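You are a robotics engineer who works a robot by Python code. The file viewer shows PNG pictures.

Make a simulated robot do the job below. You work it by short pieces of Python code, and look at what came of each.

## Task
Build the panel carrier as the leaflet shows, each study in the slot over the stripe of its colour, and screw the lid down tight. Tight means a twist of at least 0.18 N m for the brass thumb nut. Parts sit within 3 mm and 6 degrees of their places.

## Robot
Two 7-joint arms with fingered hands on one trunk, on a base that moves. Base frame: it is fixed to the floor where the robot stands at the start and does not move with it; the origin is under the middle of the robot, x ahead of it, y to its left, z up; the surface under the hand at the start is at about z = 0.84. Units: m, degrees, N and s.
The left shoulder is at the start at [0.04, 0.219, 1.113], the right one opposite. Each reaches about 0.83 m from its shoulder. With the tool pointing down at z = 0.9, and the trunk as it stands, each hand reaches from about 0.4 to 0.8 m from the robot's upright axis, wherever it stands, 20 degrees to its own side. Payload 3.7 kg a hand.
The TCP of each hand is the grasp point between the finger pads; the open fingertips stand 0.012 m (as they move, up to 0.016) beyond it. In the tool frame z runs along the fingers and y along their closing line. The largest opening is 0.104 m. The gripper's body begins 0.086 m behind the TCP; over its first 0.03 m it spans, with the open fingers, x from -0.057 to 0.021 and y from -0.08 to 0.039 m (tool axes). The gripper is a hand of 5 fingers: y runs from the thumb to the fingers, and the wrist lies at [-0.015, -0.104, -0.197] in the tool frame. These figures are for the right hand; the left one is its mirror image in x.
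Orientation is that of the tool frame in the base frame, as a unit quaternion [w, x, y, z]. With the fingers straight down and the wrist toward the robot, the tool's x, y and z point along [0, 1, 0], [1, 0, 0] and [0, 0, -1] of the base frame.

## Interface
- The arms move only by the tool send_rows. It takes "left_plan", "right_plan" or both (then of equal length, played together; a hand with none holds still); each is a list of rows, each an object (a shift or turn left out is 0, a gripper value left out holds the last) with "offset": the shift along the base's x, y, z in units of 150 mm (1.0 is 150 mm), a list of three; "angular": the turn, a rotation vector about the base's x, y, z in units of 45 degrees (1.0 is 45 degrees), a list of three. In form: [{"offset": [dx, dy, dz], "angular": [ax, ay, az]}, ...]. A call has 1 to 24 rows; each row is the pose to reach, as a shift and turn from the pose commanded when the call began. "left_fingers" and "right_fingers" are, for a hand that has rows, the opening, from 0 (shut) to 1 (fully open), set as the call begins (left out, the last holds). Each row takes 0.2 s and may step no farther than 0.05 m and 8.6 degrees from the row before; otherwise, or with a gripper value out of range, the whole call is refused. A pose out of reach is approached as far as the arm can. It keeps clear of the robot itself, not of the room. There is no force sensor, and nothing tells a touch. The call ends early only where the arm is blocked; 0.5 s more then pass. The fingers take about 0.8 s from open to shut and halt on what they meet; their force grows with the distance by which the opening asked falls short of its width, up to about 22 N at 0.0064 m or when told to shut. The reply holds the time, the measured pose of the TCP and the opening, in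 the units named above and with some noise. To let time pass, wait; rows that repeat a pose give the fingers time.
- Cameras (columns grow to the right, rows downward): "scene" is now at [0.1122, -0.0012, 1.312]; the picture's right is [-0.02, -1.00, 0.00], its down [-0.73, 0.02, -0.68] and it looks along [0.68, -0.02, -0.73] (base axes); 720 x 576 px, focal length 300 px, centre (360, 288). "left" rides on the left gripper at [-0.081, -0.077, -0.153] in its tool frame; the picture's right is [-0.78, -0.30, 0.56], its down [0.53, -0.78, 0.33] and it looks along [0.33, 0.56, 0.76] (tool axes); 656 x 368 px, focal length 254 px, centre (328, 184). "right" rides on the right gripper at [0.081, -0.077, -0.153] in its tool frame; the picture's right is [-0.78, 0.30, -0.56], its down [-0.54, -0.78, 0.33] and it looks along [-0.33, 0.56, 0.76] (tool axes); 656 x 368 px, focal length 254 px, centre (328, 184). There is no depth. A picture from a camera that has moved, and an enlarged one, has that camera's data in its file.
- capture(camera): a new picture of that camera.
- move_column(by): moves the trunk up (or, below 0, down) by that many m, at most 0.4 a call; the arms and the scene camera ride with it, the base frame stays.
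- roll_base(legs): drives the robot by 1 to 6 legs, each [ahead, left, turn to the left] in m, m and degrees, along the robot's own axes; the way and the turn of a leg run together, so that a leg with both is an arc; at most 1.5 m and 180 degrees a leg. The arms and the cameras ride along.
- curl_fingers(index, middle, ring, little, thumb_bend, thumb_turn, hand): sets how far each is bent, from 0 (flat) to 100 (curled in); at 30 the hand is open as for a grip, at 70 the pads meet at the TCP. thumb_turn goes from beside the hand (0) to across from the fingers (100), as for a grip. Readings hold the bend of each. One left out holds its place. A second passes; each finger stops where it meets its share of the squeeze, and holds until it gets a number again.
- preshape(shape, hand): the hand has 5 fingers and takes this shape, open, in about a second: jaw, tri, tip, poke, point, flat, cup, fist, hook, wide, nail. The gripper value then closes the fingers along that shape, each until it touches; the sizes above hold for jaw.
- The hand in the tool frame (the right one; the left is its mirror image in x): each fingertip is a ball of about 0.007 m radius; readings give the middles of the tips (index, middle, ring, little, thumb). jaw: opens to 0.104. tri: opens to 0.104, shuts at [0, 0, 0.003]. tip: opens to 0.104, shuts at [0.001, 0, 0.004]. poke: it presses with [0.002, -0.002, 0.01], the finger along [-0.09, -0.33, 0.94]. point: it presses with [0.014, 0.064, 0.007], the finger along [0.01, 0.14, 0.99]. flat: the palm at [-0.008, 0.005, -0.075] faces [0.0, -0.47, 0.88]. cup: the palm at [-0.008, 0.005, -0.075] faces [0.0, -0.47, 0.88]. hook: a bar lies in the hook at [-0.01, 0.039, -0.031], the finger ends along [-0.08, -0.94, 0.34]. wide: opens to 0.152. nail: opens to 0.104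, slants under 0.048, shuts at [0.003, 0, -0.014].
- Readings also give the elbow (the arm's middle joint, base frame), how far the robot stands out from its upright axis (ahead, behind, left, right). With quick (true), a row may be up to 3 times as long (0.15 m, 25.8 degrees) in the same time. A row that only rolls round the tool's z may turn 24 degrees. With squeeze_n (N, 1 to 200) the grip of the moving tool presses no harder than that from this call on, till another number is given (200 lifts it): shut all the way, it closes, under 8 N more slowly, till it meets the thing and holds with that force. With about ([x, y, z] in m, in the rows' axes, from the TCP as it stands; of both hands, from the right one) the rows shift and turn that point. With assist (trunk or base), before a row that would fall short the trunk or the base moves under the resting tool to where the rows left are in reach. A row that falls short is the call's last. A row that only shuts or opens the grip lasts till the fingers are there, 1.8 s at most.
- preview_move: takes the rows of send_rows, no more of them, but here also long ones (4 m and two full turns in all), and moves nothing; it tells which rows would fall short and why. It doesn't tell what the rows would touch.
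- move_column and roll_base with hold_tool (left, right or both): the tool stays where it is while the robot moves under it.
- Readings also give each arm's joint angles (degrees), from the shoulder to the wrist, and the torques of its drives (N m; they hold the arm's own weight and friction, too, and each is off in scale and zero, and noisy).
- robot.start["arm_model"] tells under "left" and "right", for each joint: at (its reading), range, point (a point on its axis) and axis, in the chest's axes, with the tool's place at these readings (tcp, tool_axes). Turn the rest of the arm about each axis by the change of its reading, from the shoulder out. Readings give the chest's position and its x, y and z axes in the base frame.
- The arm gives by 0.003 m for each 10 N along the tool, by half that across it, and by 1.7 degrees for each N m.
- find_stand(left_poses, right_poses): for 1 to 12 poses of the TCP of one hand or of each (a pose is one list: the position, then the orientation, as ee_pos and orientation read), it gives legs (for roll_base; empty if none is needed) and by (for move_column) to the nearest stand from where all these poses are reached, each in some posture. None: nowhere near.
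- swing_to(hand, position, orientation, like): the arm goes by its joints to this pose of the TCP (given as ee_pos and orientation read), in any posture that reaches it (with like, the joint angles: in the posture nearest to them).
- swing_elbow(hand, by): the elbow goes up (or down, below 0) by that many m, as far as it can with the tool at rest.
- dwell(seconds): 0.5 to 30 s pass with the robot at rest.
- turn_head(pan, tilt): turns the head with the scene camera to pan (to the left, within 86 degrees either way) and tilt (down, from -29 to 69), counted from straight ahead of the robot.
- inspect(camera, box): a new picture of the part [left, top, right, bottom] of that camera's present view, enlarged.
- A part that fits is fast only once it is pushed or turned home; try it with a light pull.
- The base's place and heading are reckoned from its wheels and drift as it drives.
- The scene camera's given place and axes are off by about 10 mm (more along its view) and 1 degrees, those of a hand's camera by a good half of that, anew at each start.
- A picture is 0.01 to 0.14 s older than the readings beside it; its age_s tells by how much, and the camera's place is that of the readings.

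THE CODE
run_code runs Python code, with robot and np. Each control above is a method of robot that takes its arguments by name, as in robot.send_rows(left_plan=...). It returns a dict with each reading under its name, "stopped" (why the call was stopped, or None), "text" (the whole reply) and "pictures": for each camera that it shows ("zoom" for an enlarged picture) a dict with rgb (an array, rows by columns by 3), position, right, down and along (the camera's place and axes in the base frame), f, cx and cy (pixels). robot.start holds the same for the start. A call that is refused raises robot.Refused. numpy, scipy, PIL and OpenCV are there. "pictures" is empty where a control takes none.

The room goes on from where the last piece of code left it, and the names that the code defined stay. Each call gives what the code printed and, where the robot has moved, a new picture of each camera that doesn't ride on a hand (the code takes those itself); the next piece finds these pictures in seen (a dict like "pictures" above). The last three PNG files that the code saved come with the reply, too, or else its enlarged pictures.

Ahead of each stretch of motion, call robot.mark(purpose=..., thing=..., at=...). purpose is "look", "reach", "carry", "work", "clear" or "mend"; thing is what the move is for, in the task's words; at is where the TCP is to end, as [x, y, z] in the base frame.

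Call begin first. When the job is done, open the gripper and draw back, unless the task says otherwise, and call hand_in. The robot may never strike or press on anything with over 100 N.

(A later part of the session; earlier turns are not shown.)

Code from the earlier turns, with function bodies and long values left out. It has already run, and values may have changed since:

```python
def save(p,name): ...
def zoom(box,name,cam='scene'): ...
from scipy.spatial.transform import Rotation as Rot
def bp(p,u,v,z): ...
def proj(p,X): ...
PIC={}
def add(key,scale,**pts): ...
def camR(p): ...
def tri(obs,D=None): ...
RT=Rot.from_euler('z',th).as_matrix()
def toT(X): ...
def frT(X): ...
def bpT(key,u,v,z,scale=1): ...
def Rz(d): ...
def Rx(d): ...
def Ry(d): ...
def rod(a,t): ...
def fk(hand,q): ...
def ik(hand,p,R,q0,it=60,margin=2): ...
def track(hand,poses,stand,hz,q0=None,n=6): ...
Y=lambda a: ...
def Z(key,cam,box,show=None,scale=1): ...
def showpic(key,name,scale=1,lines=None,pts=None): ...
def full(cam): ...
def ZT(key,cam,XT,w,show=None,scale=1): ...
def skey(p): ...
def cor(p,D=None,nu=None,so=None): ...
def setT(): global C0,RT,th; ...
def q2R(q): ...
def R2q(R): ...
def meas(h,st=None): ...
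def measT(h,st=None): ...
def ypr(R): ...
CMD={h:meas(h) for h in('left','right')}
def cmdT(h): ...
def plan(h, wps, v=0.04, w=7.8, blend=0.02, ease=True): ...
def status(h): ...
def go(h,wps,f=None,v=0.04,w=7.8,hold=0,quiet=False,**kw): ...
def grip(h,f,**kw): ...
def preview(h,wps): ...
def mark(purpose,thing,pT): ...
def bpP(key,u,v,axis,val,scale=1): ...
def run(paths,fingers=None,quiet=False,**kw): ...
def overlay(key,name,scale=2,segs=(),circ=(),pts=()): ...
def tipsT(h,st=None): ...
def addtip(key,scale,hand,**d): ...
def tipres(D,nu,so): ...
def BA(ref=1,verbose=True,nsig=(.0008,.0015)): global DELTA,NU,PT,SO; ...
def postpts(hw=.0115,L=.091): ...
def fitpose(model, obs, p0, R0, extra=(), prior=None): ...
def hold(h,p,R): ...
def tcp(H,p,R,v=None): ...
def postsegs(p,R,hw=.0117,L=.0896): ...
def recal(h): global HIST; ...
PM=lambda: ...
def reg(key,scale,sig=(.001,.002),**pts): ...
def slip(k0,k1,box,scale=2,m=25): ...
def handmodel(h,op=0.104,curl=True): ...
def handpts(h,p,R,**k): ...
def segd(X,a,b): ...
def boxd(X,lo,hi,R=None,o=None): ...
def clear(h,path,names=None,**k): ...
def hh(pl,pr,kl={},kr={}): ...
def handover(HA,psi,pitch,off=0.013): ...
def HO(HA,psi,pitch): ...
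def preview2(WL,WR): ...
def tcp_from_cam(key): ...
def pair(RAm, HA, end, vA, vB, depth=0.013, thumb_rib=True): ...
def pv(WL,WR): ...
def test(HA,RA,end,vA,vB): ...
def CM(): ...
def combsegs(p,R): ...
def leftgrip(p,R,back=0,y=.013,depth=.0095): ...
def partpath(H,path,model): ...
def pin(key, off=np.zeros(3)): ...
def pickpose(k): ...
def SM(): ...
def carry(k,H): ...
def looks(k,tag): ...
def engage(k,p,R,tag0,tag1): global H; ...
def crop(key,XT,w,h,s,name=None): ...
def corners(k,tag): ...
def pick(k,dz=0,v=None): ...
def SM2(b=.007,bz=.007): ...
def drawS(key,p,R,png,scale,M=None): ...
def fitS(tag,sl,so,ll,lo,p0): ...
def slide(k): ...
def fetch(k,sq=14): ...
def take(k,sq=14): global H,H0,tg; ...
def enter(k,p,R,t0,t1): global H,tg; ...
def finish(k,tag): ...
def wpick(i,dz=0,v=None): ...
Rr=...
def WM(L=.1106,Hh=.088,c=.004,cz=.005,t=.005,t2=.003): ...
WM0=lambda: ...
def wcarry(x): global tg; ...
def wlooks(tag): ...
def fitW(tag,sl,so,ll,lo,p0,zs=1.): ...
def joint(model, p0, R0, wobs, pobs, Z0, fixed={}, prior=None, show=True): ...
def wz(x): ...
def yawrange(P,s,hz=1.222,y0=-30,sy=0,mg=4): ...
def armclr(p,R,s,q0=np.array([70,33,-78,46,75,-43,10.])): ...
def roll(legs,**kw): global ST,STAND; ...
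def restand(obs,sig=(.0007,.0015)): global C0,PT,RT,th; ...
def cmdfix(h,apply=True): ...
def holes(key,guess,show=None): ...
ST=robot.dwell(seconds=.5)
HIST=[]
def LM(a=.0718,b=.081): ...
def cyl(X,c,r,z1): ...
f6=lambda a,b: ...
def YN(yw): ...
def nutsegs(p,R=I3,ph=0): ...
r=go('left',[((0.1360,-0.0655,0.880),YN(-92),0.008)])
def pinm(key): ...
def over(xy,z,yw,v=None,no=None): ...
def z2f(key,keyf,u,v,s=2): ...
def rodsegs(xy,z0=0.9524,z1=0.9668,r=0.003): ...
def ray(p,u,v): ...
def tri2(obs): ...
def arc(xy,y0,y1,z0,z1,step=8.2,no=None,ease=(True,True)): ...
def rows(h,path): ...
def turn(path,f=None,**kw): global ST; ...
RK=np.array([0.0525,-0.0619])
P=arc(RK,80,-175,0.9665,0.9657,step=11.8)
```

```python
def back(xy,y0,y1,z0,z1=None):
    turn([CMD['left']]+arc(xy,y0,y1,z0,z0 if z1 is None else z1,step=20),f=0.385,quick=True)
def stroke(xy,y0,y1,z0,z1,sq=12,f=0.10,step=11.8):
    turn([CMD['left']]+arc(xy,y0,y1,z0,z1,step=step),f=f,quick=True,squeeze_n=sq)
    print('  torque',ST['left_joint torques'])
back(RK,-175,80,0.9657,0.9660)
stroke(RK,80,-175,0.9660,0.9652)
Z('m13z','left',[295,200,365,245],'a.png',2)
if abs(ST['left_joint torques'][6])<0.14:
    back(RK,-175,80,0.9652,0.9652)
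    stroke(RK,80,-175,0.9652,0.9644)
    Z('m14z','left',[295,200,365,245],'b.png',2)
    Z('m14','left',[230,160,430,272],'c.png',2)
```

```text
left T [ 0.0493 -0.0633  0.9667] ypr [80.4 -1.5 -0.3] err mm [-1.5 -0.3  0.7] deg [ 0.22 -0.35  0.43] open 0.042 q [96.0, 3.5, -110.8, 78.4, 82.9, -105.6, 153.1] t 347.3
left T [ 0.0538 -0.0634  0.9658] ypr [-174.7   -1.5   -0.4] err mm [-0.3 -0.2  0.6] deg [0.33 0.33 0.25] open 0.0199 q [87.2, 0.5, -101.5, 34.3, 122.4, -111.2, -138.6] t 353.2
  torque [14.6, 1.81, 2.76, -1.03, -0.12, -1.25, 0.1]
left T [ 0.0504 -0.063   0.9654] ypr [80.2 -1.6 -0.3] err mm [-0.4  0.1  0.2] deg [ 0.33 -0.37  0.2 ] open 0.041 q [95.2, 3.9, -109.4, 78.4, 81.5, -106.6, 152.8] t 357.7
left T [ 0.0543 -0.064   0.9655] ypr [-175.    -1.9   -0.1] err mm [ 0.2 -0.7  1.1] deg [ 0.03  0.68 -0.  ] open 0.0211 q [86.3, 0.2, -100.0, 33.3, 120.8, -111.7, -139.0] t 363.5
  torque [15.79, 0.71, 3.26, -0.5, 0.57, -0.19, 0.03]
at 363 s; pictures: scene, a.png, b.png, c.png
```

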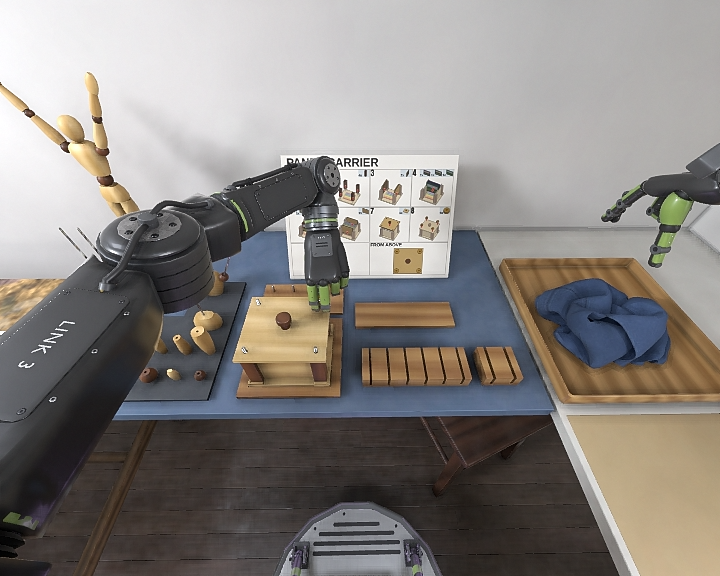

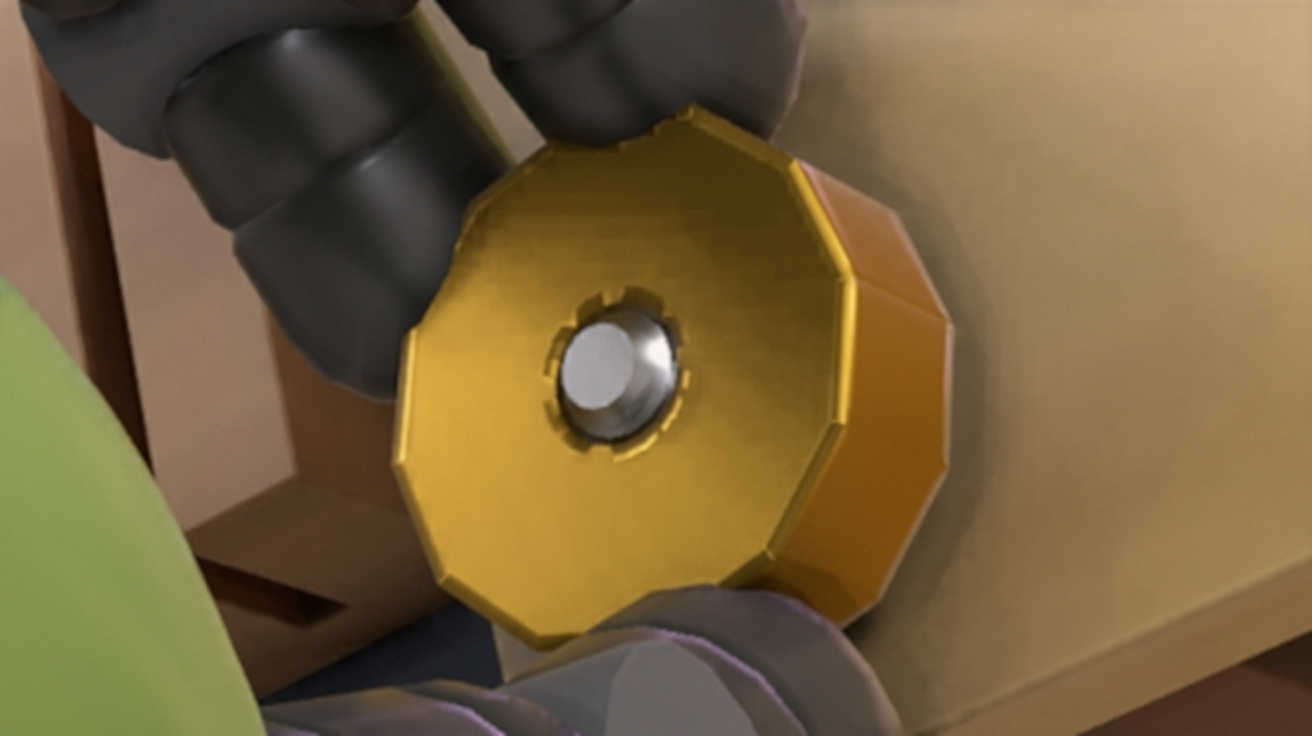

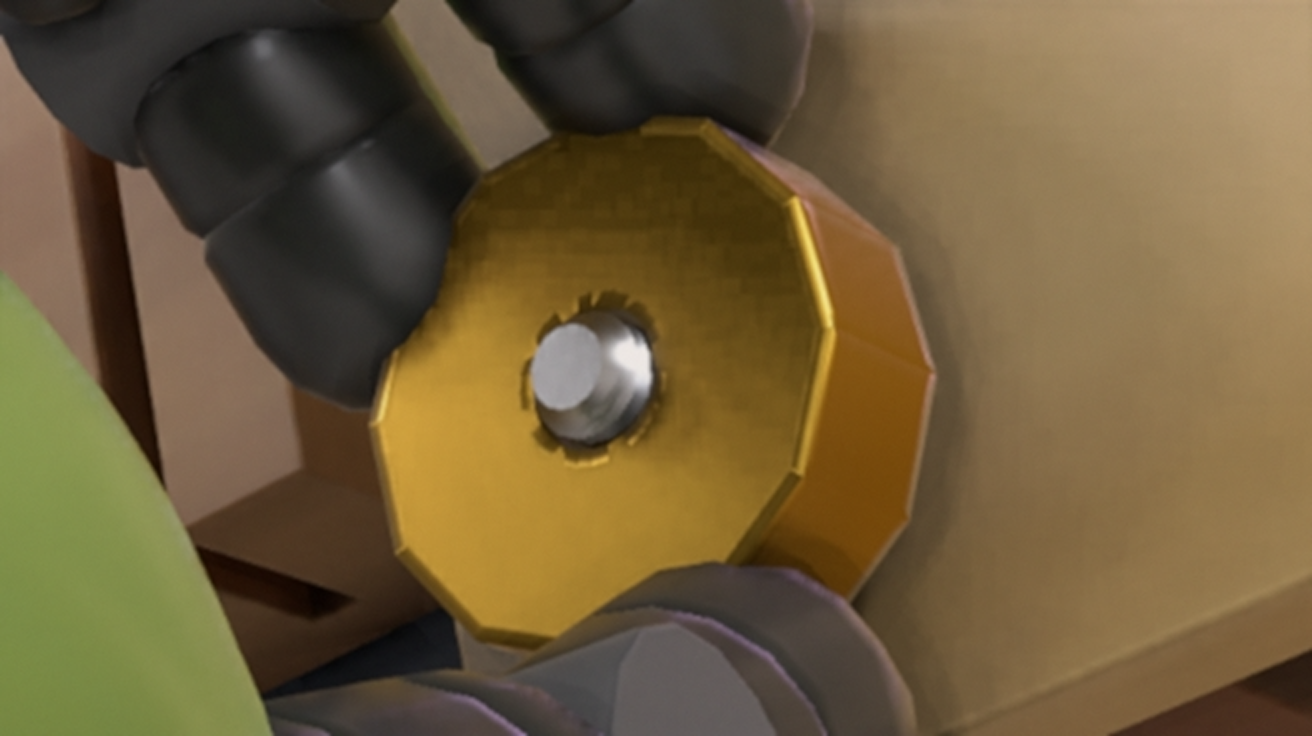

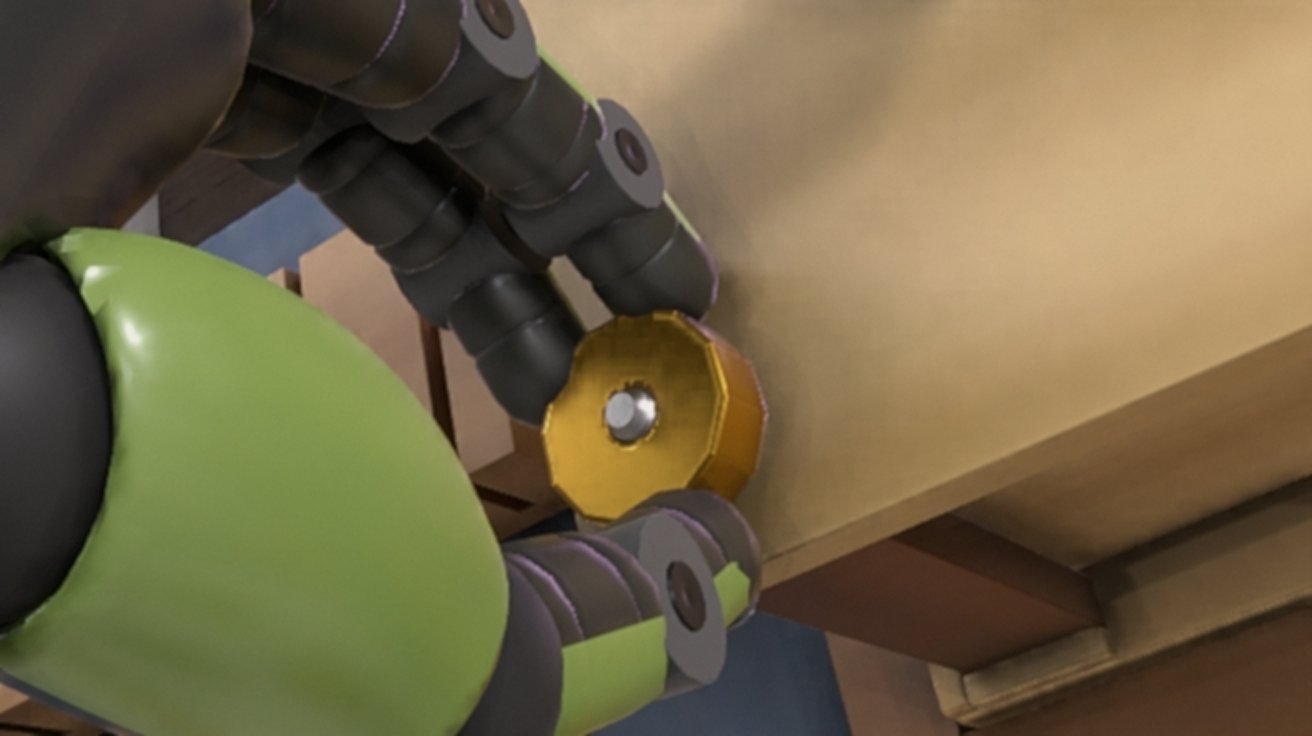

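```python
zz=0.9648
for k,nm in((15,'a.png'),(16,'b.png')):
    back(RK,-175,80,CMD['left'][0][2],zz)
    stroke(RK,80,-175,zz,max(zz-0.0007,0.9633)); zz=max(zz-0.0007,0.9633)
    Z(f'm{k}z','left',[295,200,365,245],nm,2)
    if abs(ST['left_joint torques'][6]-0.05)>0.1: break
Z(f'm{k}','left',[230,160,430,272],'c.png',2)
```

```text
left T [ 0.0494 -0.0628  0.9638] ypr [80.1 -1.3 -0.2] err mm [-1.4  0.2 -1. ] deg [ 0.02 -0.18  0.09] open 0.041 q [95.3, 3.8, -109.9, 78.3, 81.9, -106.1, 152.8] t 368.3
left T [ 0.055  -0.0675  0.9658] ypr [-174.7   -1.9    0.1] err mm [ 0.9 -4.2  1.7] deg [-0.13  0.7   0.25] open 0.0121 q [86.8, 0.2, -101.0, 33.5, 122.2, -111.4, -139.1] t 374.3
  torque [14.54, 2.39, 1.96, -1.11, -0.85, -2.28, 0.09]
left T [ 0.0504 -0.0627  0.9653] ypr [80.2 -1.5 -0.3] err mm [-0.4  0.4  1.2] deg [ 0.22 -0.35  0.2 ] open 0.0406 q [94.8, 4.0, -109.2, 78.5, 81.0, -106.9, 152.9] t 379.0
left T [ 0.0576 -0.0763  0.9728] ypr [-175.2   -0.9    0.5] err mm [  3.5 -13.    9.4] deg [-0.47 -0.33 -0.16] open 0.0091 q [87.7, -0.2, -100.8, 33.5, 122.5, -111.2, -139.2] t 384.9
  torque [6.44, 7.18, -3.62, -1.69, -3.72, -5.73, 0.65]
at 385 s; pictures: scene, a.png, b.png, c.png
```

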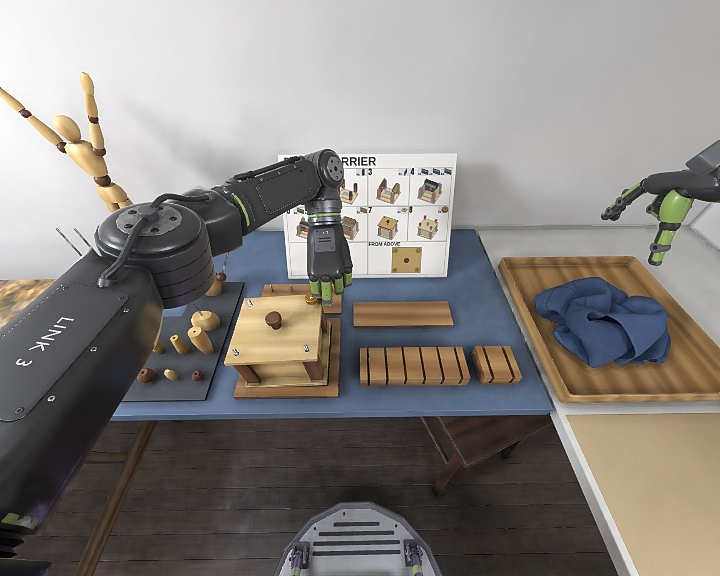

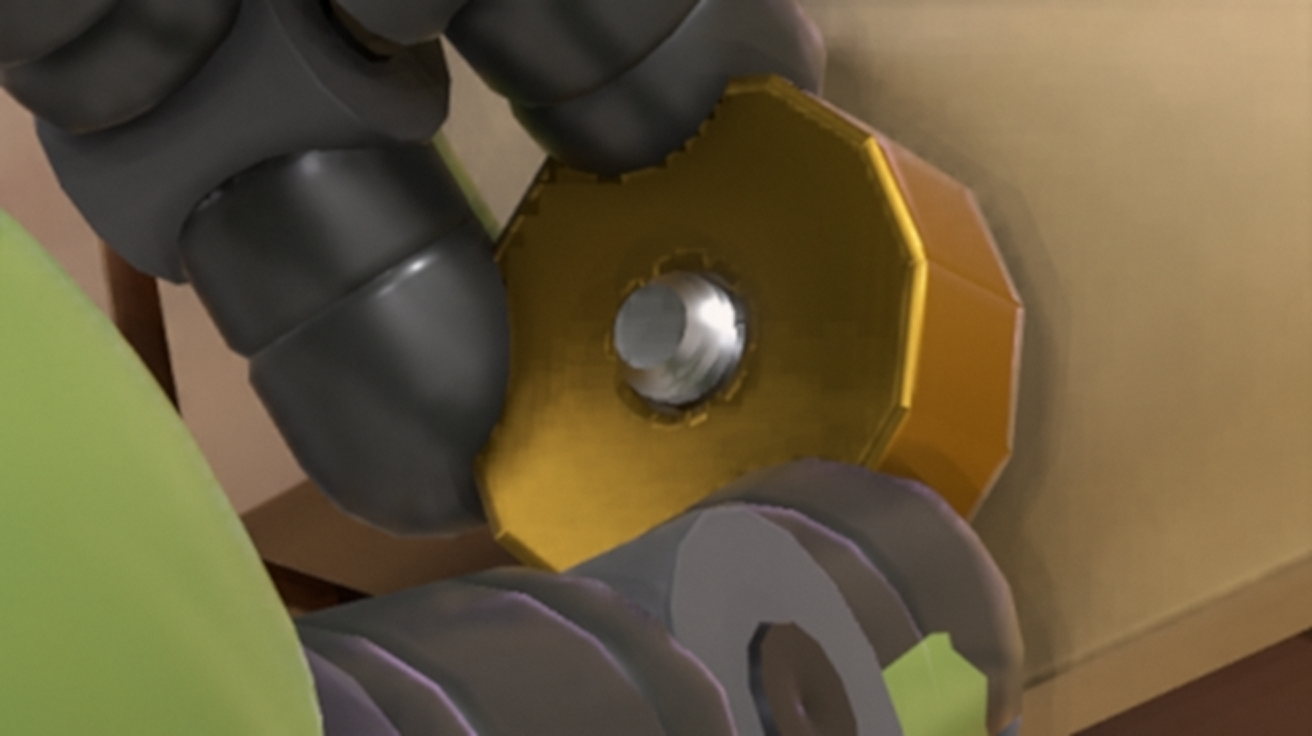

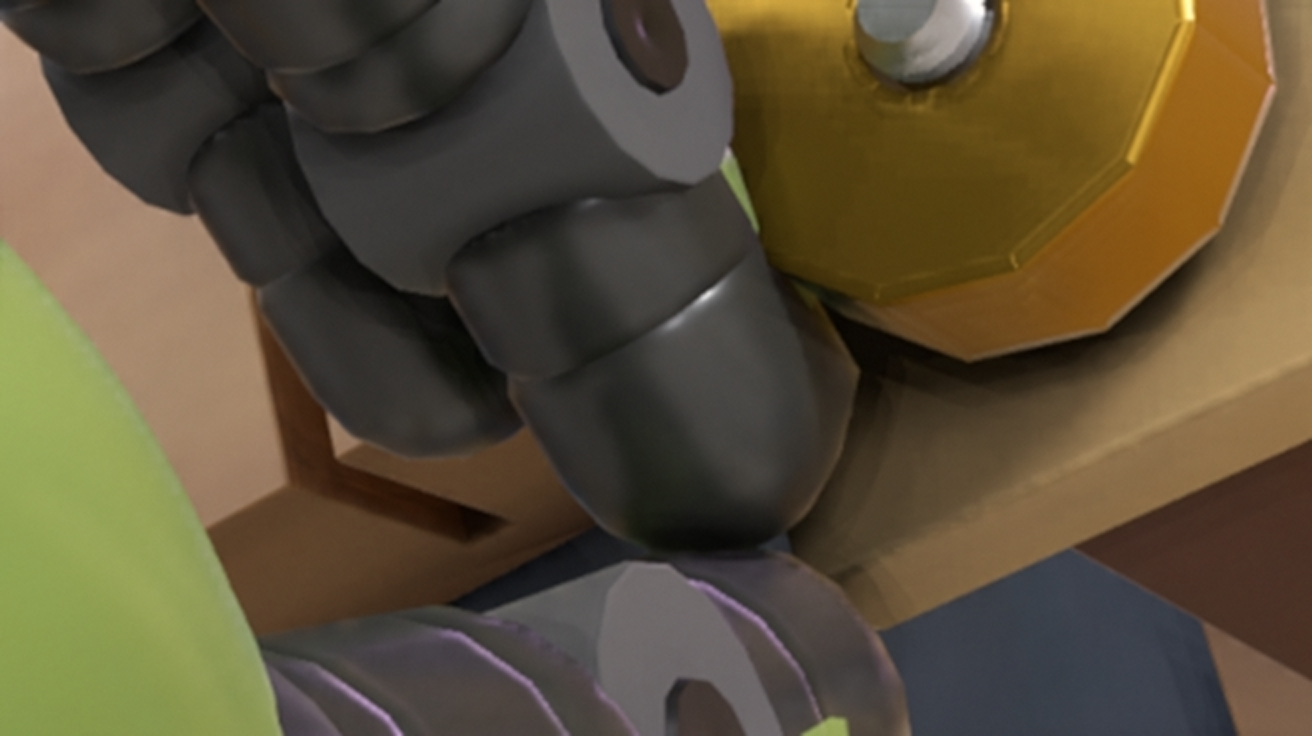

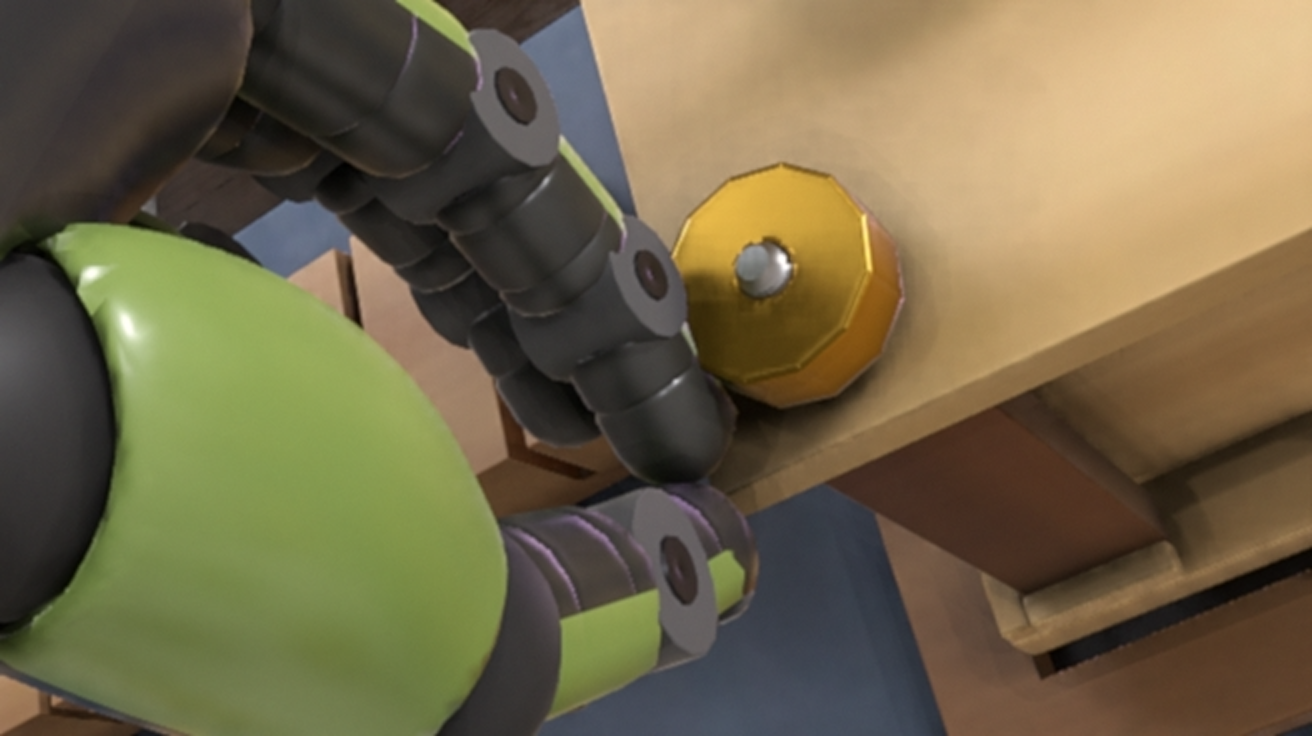

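```python
Z('x0f','left',[0,0,656,368],'a.png',2)
Z('x0s','scene',[200,270,380,414],'b.png',1.5)
print(tipsT('left'),ST['left_fingertips'],ST['left_bend'])
```

```text
[array([ 0.0598, -0.0707,  0.9748]), array([ 0.046 , -0.0842,  0.9694]), array([ 0.0669, -0.1003,  1.0287]), array([ 0.0704, -0.1105,  1.0347]), array([ 0.0718, -0.0744,  0.9696])] [[-0.0054, -0.0026, -0.0021], [0.0069, 0.0122, 0.0037], [0.0252, -0.0064, -0.0558], [0.0357, -0.0089, -0.0617], [-0.0007, -0.0144, 0.003]] [74.0, 66.0, 95.0, 96.0, 65.0, 100.0]
at 385 s; pictures: a.png, b.png
```

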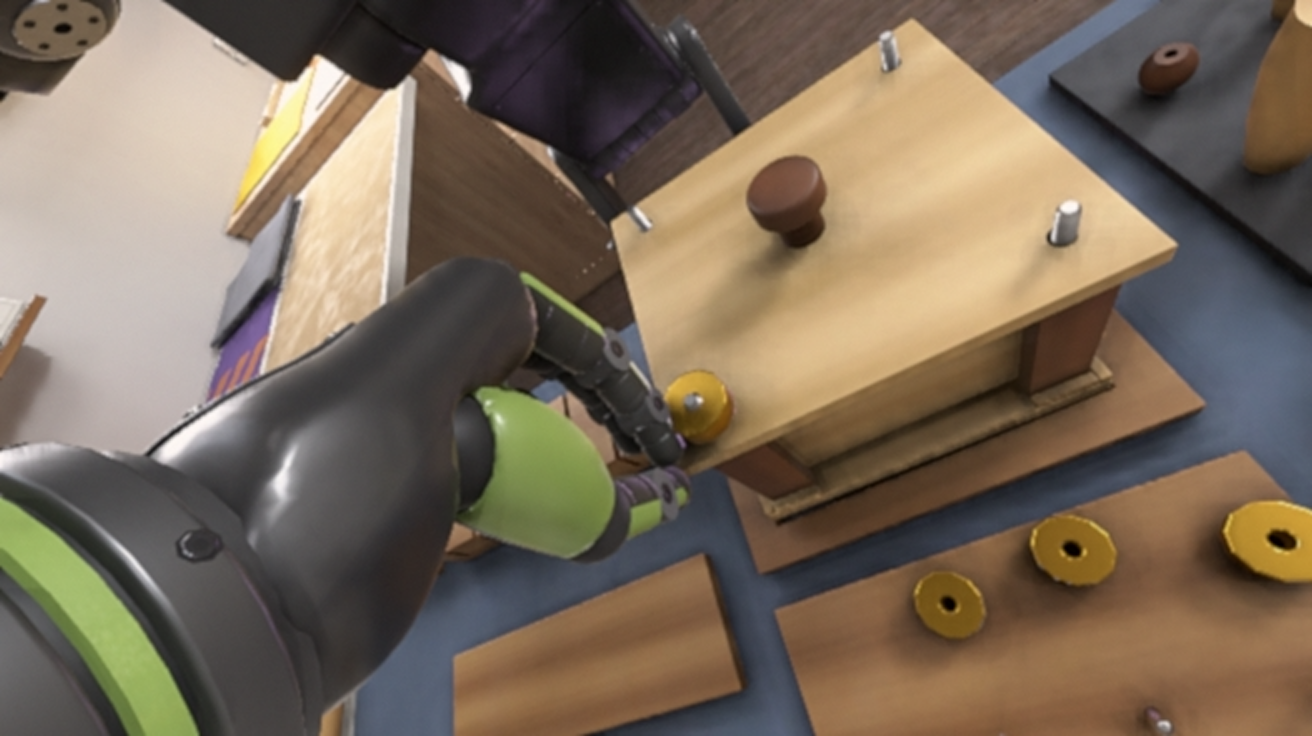

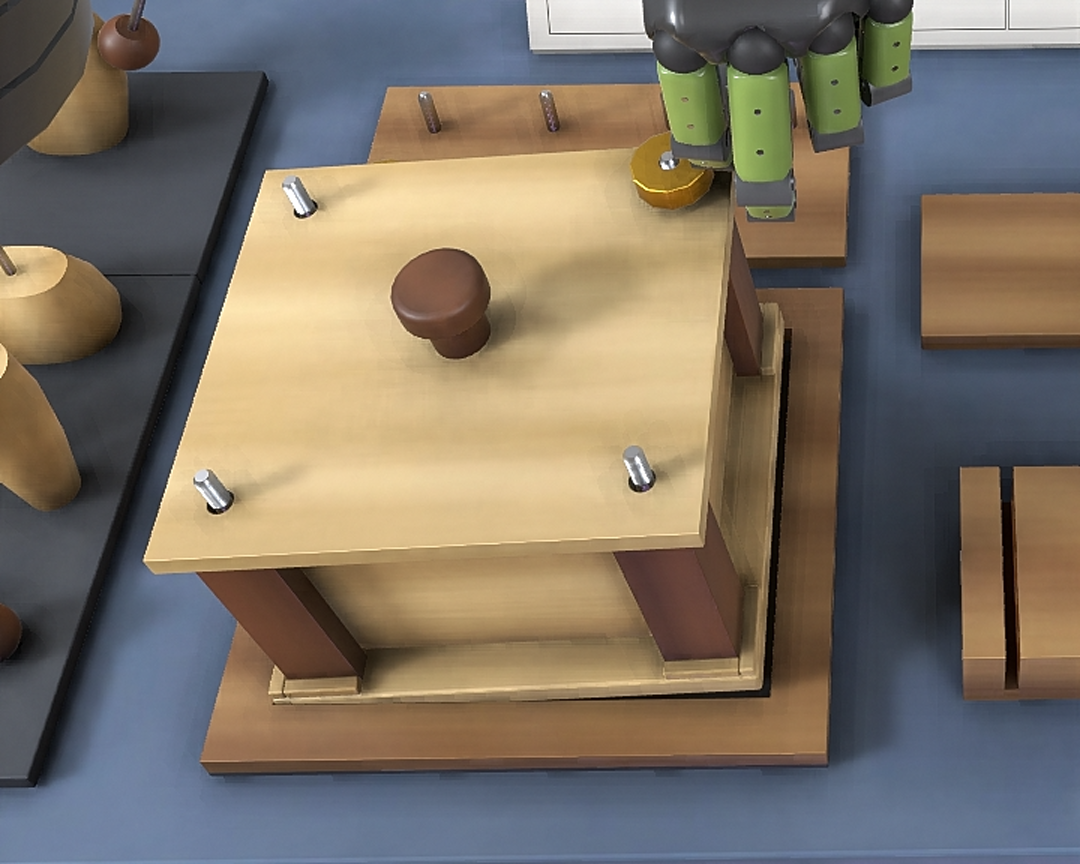

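```python
mark('mend','panel carrier',(0.058,-0.09,0.969))
go('left',[((0.0570,-0.0760,0.9700),None,0.003),((0.0575,-0.0900,0.9685),None,0.0015)])
print(ST['left_joint torques'],ST['left_fingertips'])
Z('x1f','left',[0,0,656,368],'a.png',2)
Z('x1s','scene',[200,270,380,414],'b.png',1.5)
```

```text
left T [ 0.0581 -0.0899  0.9672] ypr [-174.7   -1.6   -0.3] err mm [ 0.6  0.1 -1.3] deg [0.26 0.42 0.25] open 0.0099 q [86.2, -6.9, -100.6, 23.1, 120.8, -113.8, -141.4] t 389.2
[15.17, 0.47, 3.06, -1.24, 0.53, -0.89, 0.07] [[-0.0091, 0.0127, 0.004], [0.0069, 0.0122, 0.0037], [0.0252, -0.0064, -0.0558], [0.0357, -0.0089, -0.0617], [-0.0012, -0.0137, 0.0033]]
at 389 s; pictures: scene, a.png, b.png
```

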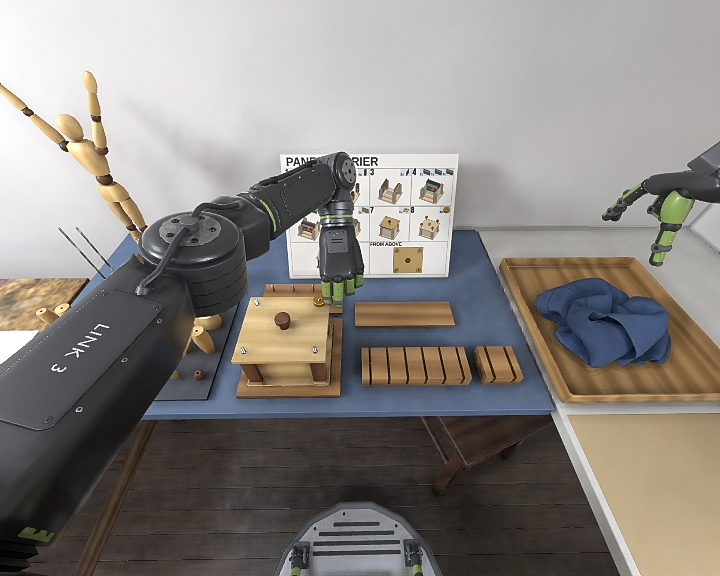

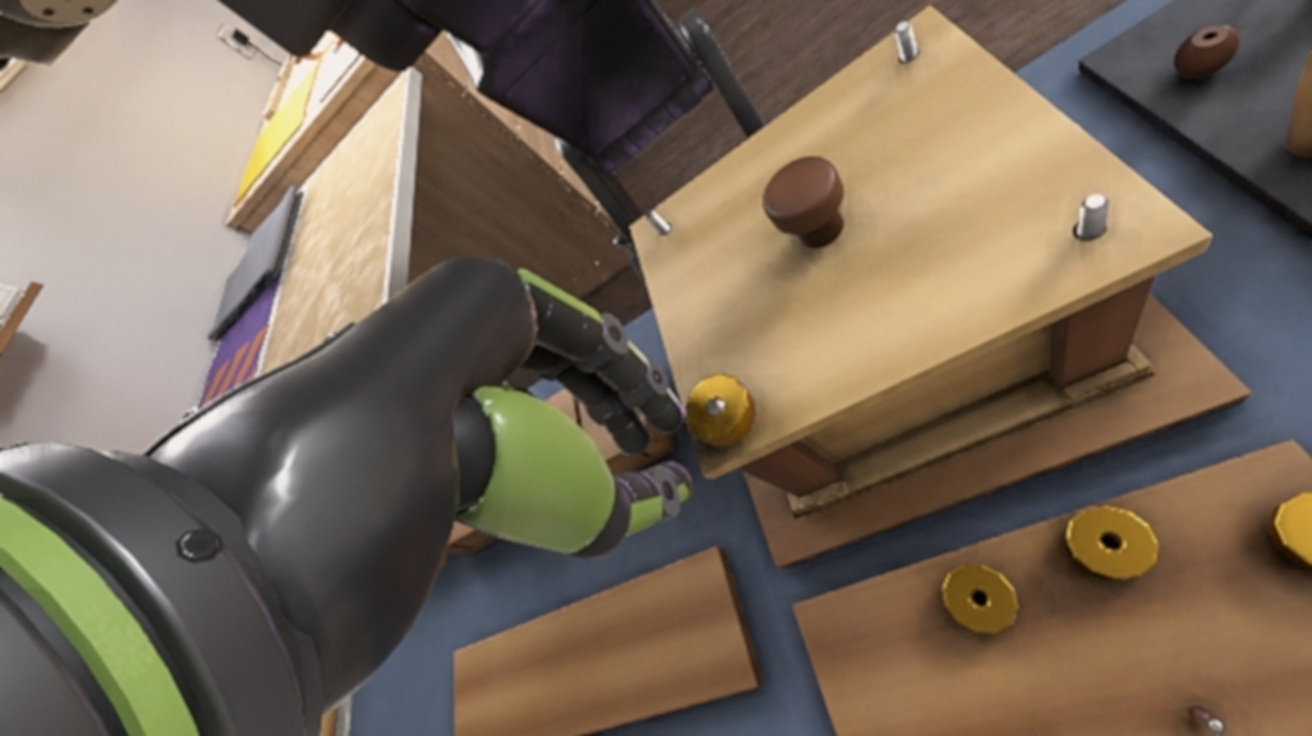

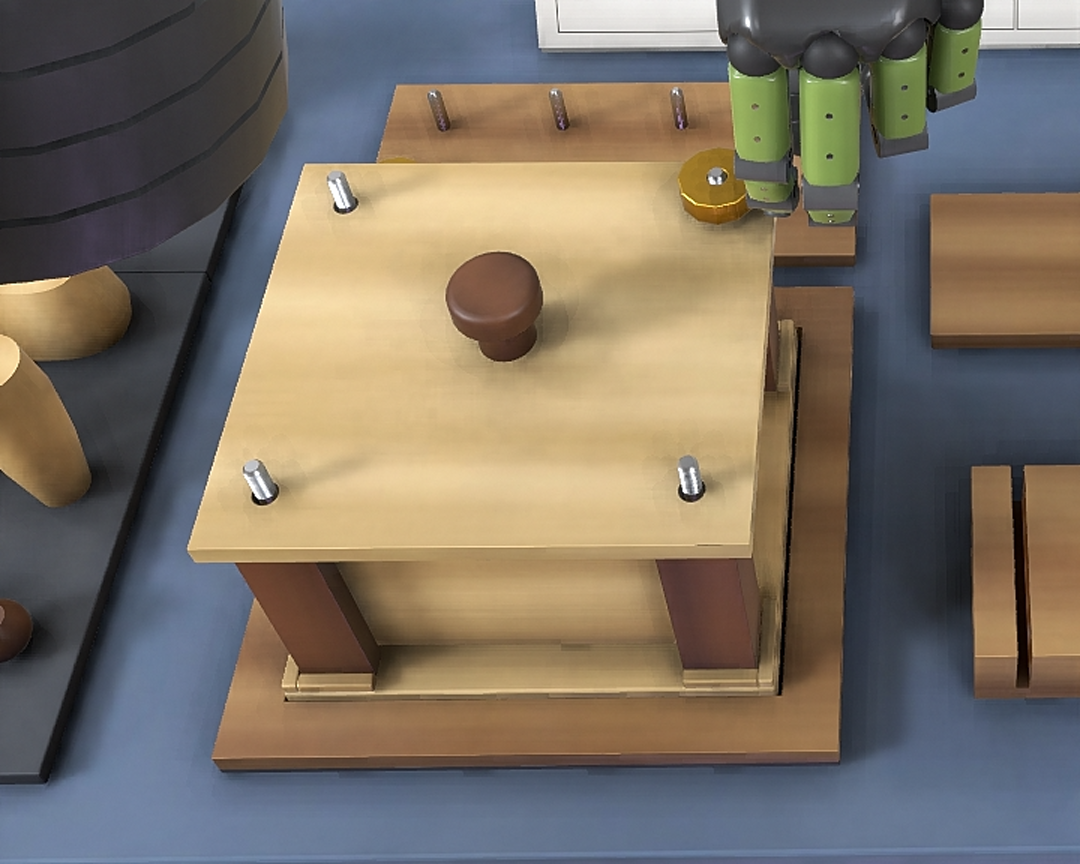

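```python
Z('x1z','left',[325,180,395,225],'a.png',2)
ZT('x1sz','scene',(0.0548,-0.062,0.96),45,'b.png',1.5)
Z('x1z2','left',[500,85,610,147],'c.png',2)
```

```text
at 389 s; pictures: a.png, b.png, c.png
```

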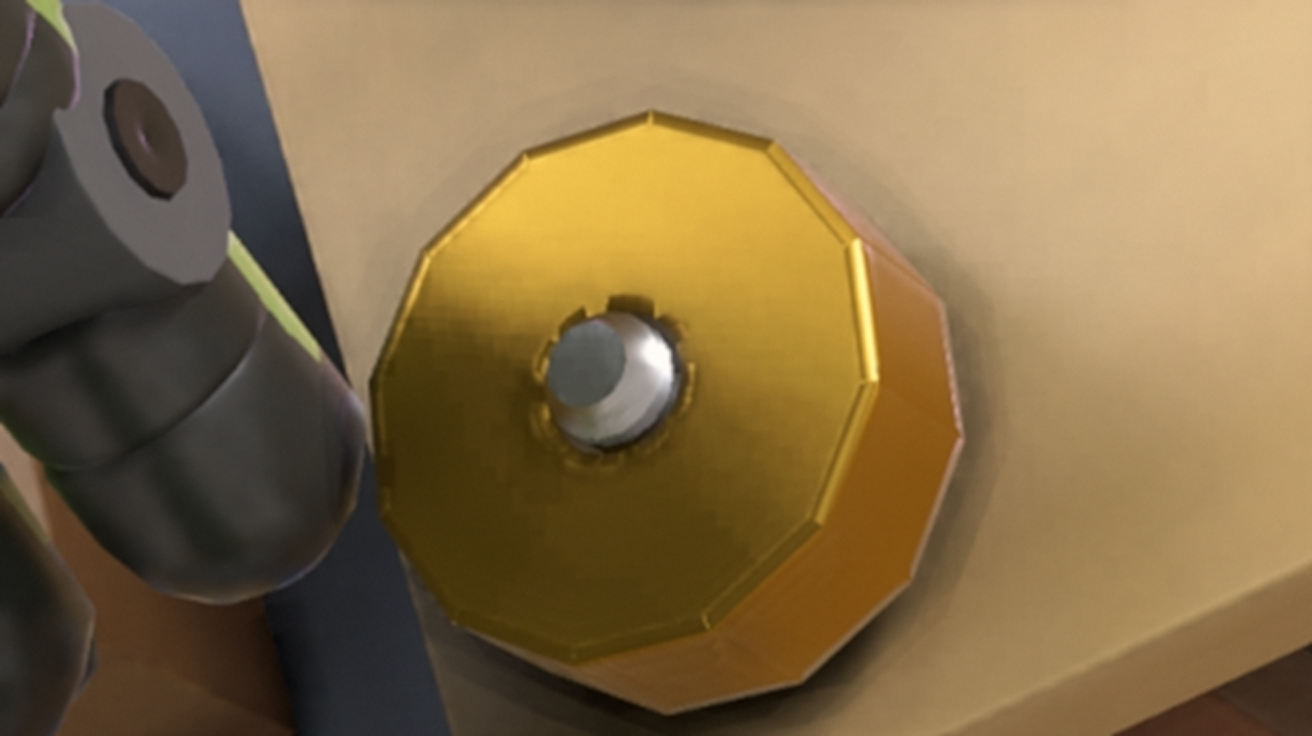

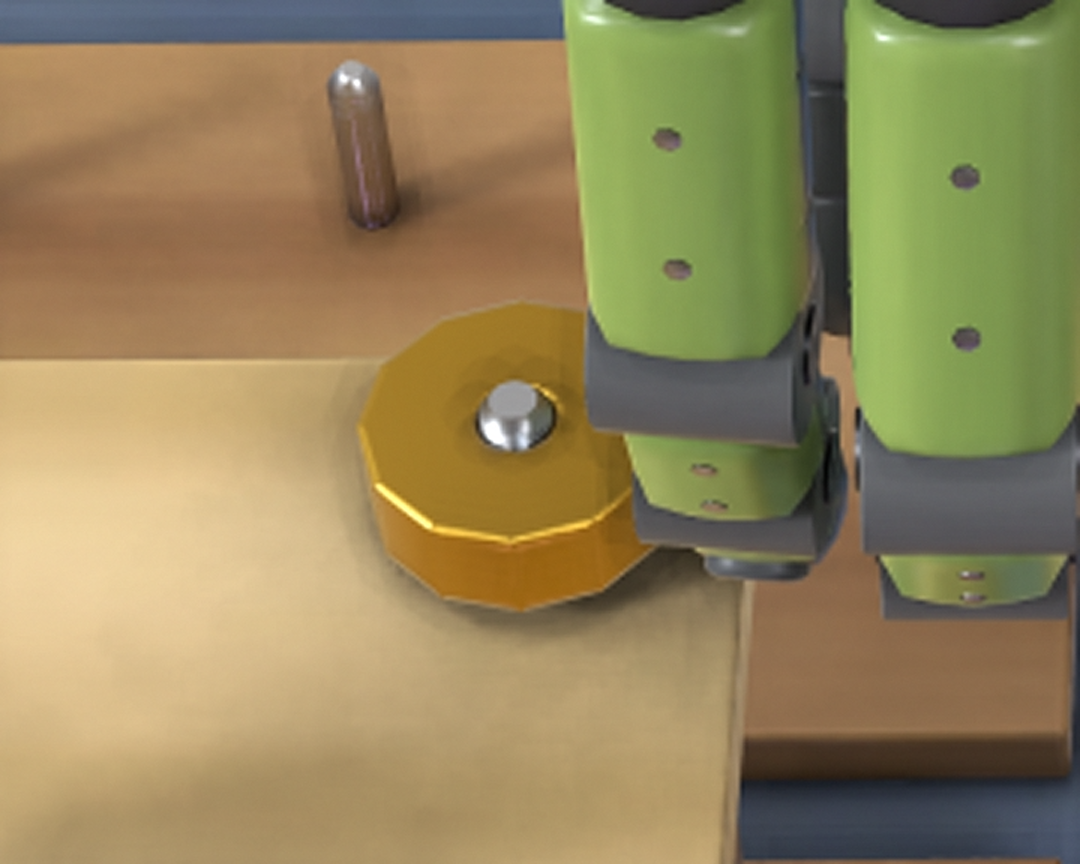

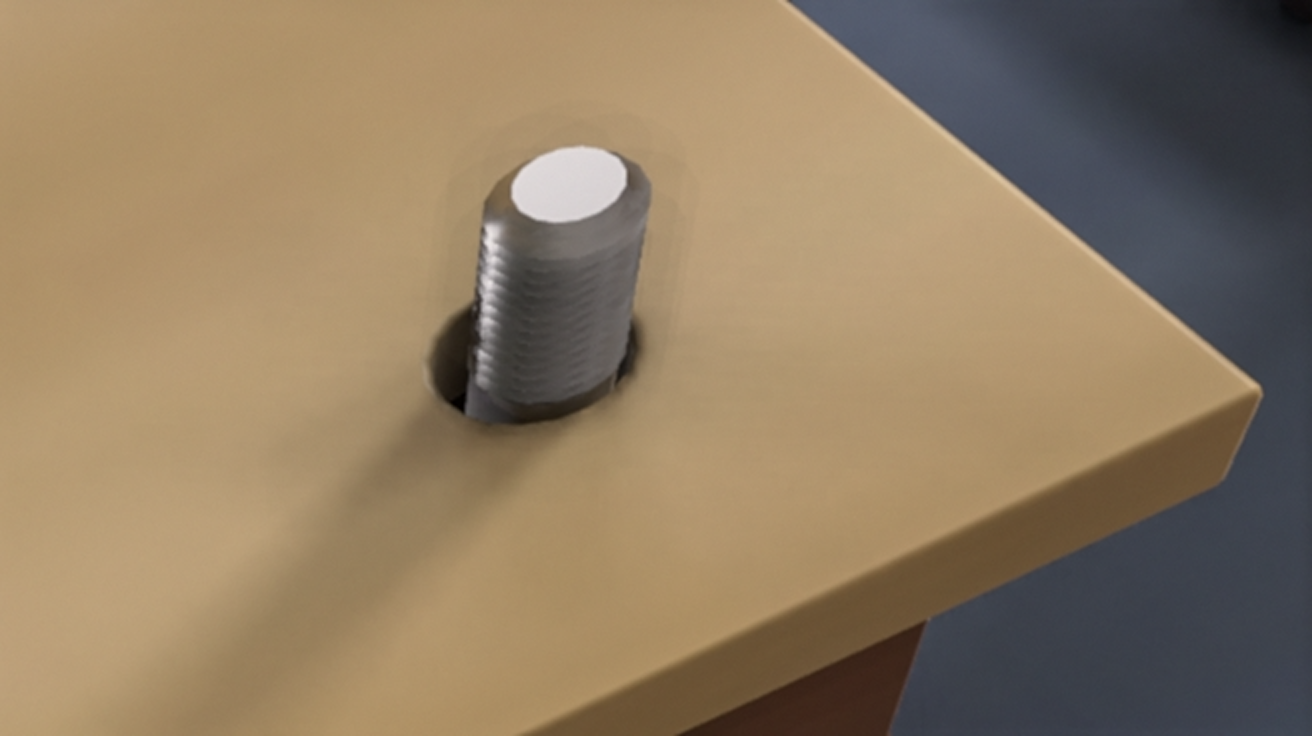

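```python
def zon(key,u,v,xy,s):
    o,d=ray(cor(PIC[key]),u/s,v/s); o=toT(o); d=RT.T@d
    t=((np.array(xy)-o[:2])@d[:2])/(d[:2]@d[:2]); return o[2]+t*d[2]
for key,s,top,others in(('x1z2',2,(569,184),[(535,352)]),('x1sz',1.5,(513,399),[(516,423)]),('x1z',2,(587,362),[(618,383)])):
    X=bpT(key,*top,0.9668,s); print(key,X,[round(zon(key,*o,X[:2],s),4) for o in others])
X=bpT('x1sz',511,543,0.964,1.5); print(X,zon('x1sz',521,609,X[:2],1.5))
X=bpT('x1z',876,379,0.964,2); print(X,zon('x1z',962,438,X[:2],2))
X=bpT('x1z2',1260,389,0.953,2); print(X,zon('x1z2',1222,482,X[:2],2))
for n,uv in dict(FL=(252,466),FR=(688,461),BL=(336,176),BR=(715,173)).items(): print(n,bpT('x1s',*uv,0.9668,1.5))
for n,uv in dict(FL=(264,493),FR=(691,490),BL=(345,205)).items():
    top=dict(FL=(252,466),FR=(688,461),BL=(336,176))[n]; X=bpT('x1s',*top,0.9668,1.5); print(n,zon('x1s',*uv,X[:2],1.5))
```

```text
x1z2 [0.0517 0.0621 0.9668] [np.float64(0.9531)]
x1sz [ 0.0533 -0.0606  0.9668] [np.float64(0.9638)]
x1z [ 0.0514 -0.0622  0.9668] [np.float64(0.9638)]
[ 0.0404 -0.0612  0.964 ] 0.9554299470435396
[ 0.0572 -0.0509  0.964 ] 0.9550911053676803
[0.0692 0.0792 0.953 ] 0.9452966454789009
FL [-0.0554  0.0636  0.9668]
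FR [-0.0552 -0.0609  0.9668]
BL [0.0528 0.0634 0.9668]
BR [ 0.0528 -0.0602  0.9668]
FL 0.952420559824155
FR 0.9509972888996905
BL 0.952213180226367
at 389 s; pictures: none, as the robot has not moved
```

```python
def tq(n=20):
    T=[];Pp=[];Q=[];Rr=[]
    for i in range(n):
        r=robot.capture(camera='left'); T.append(r['left_joint torques']); Q.append(r['left_joint angles']); p,R=measT('left',r); Pp.append(p); Rr.append(Rot.from_matrix(R@cmdT('left')[1].T).as_rotvec())
    return np.array(T),np.array(Q),np.array(Pp),np.degrees(np.array(Rr)),r
T,Q,Pp,Rr,r=tq(12); print(T.mean(0),T.std(0)); print(Q.std(0),Pp.mean(0),Pp.std(0),Rr.mean(0),Rr.std(0),r['time'])
for key,top,o in(('m12z',(593,381),(604,385)),('m13z',(597,366),(617,373)),('m14z',(567,366),(594,378)),('m15z',(650,323),(682,339))):
    X=bpT(key,*top,0.9668,2); print(key,X,round(0.9668-zon(key,*o,X[:2],2),5))
for nm in dir():
    pass
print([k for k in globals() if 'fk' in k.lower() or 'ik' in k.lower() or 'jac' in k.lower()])
```

```text
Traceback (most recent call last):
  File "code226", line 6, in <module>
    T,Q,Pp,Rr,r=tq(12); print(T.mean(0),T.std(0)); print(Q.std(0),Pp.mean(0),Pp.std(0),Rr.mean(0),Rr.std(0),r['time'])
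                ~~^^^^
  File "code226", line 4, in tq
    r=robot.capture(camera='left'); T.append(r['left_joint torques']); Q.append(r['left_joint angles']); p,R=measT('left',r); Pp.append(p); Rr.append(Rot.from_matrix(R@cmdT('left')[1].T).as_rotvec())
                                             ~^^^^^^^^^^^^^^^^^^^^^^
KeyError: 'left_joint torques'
at 389 s; pictures: none, as the robot has not moved
```

```python
r=robot.capture(camera='left'); print([k for k in r]); print(r['text'][:400])
r=robot.preview_move(left_plan=[{'offset':[0,0,0.01]}]); print([k for k in r])
for key,top,o in(('m12z',(593,381),(604,385)),('m13z',(597,366),(617,373)),('m14z',(567,366),(594,378)),('m15z',(650,323),(682,339))):
    X=bpT(key,*top,0.9668,2); print(key,X,round(0.9668-zon(key,*o,X[:2],2),5))
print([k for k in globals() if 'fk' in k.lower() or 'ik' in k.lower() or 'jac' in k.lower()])
```

```text
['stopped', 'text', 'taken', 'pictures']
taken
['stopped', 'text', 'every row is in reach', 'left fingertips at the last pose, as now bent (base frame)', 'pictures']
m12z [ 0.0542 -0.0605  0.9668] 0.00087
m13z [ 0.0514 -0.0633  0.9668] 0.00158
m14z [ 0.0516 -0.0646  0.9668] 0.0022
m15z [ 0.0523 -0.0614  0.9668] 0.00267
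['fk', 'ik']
at 389 s; pictures: scene
```

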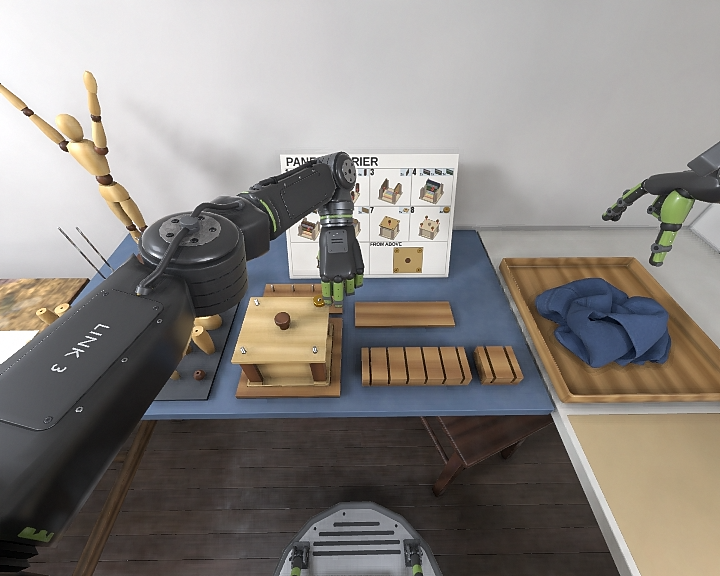

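```python
mark('work','brass thumb nut',(0.052,-0.0612,0.9633))
RK=np.array([0.0518,-0.0610])
W=[((0.0575,-0.088,0.983),YN(-165),0.012),over(RK,0.985,-110,0.012),over(RK,0.975,-70,0.008),over(RK,0.9635,-55,0.006)]
path=plan('left',W); print(len(path)); clear('left',path,names=['knob','rods','tops'],op=0.042)
go('left',W,f=0.385)
print(ST['left_joint torques'])
Z('t0','left',[230,160,430,272],'a.png',2)
Z('t0z','left',[295,200,365,245],'b.png',2)
ZT('t0s','scene',(0.0548,-0.062,0.965),60,'c.png',1.5)
```

```text
17
{'knob': (17, 16), 'rods': (14, 16), 'tops': (5, 16)} of 17
left T [ 0.0506 -0.0575  0.9666] ypr [-54.7  -1.   -0.2] err mm [-1.7  1.4  3.1] deg [0.   0.29 0.3 ] open 0.0393 q [107.2, 34.9, -124.9, 102.1, 91.6, -25.4, 12.1] t 393.1
[11.39, 0.23, 4.62, -0.59, -0.05, 0.59, 0.11]
at 393 s; pictures: scene, a.png, b.png, c.png
```

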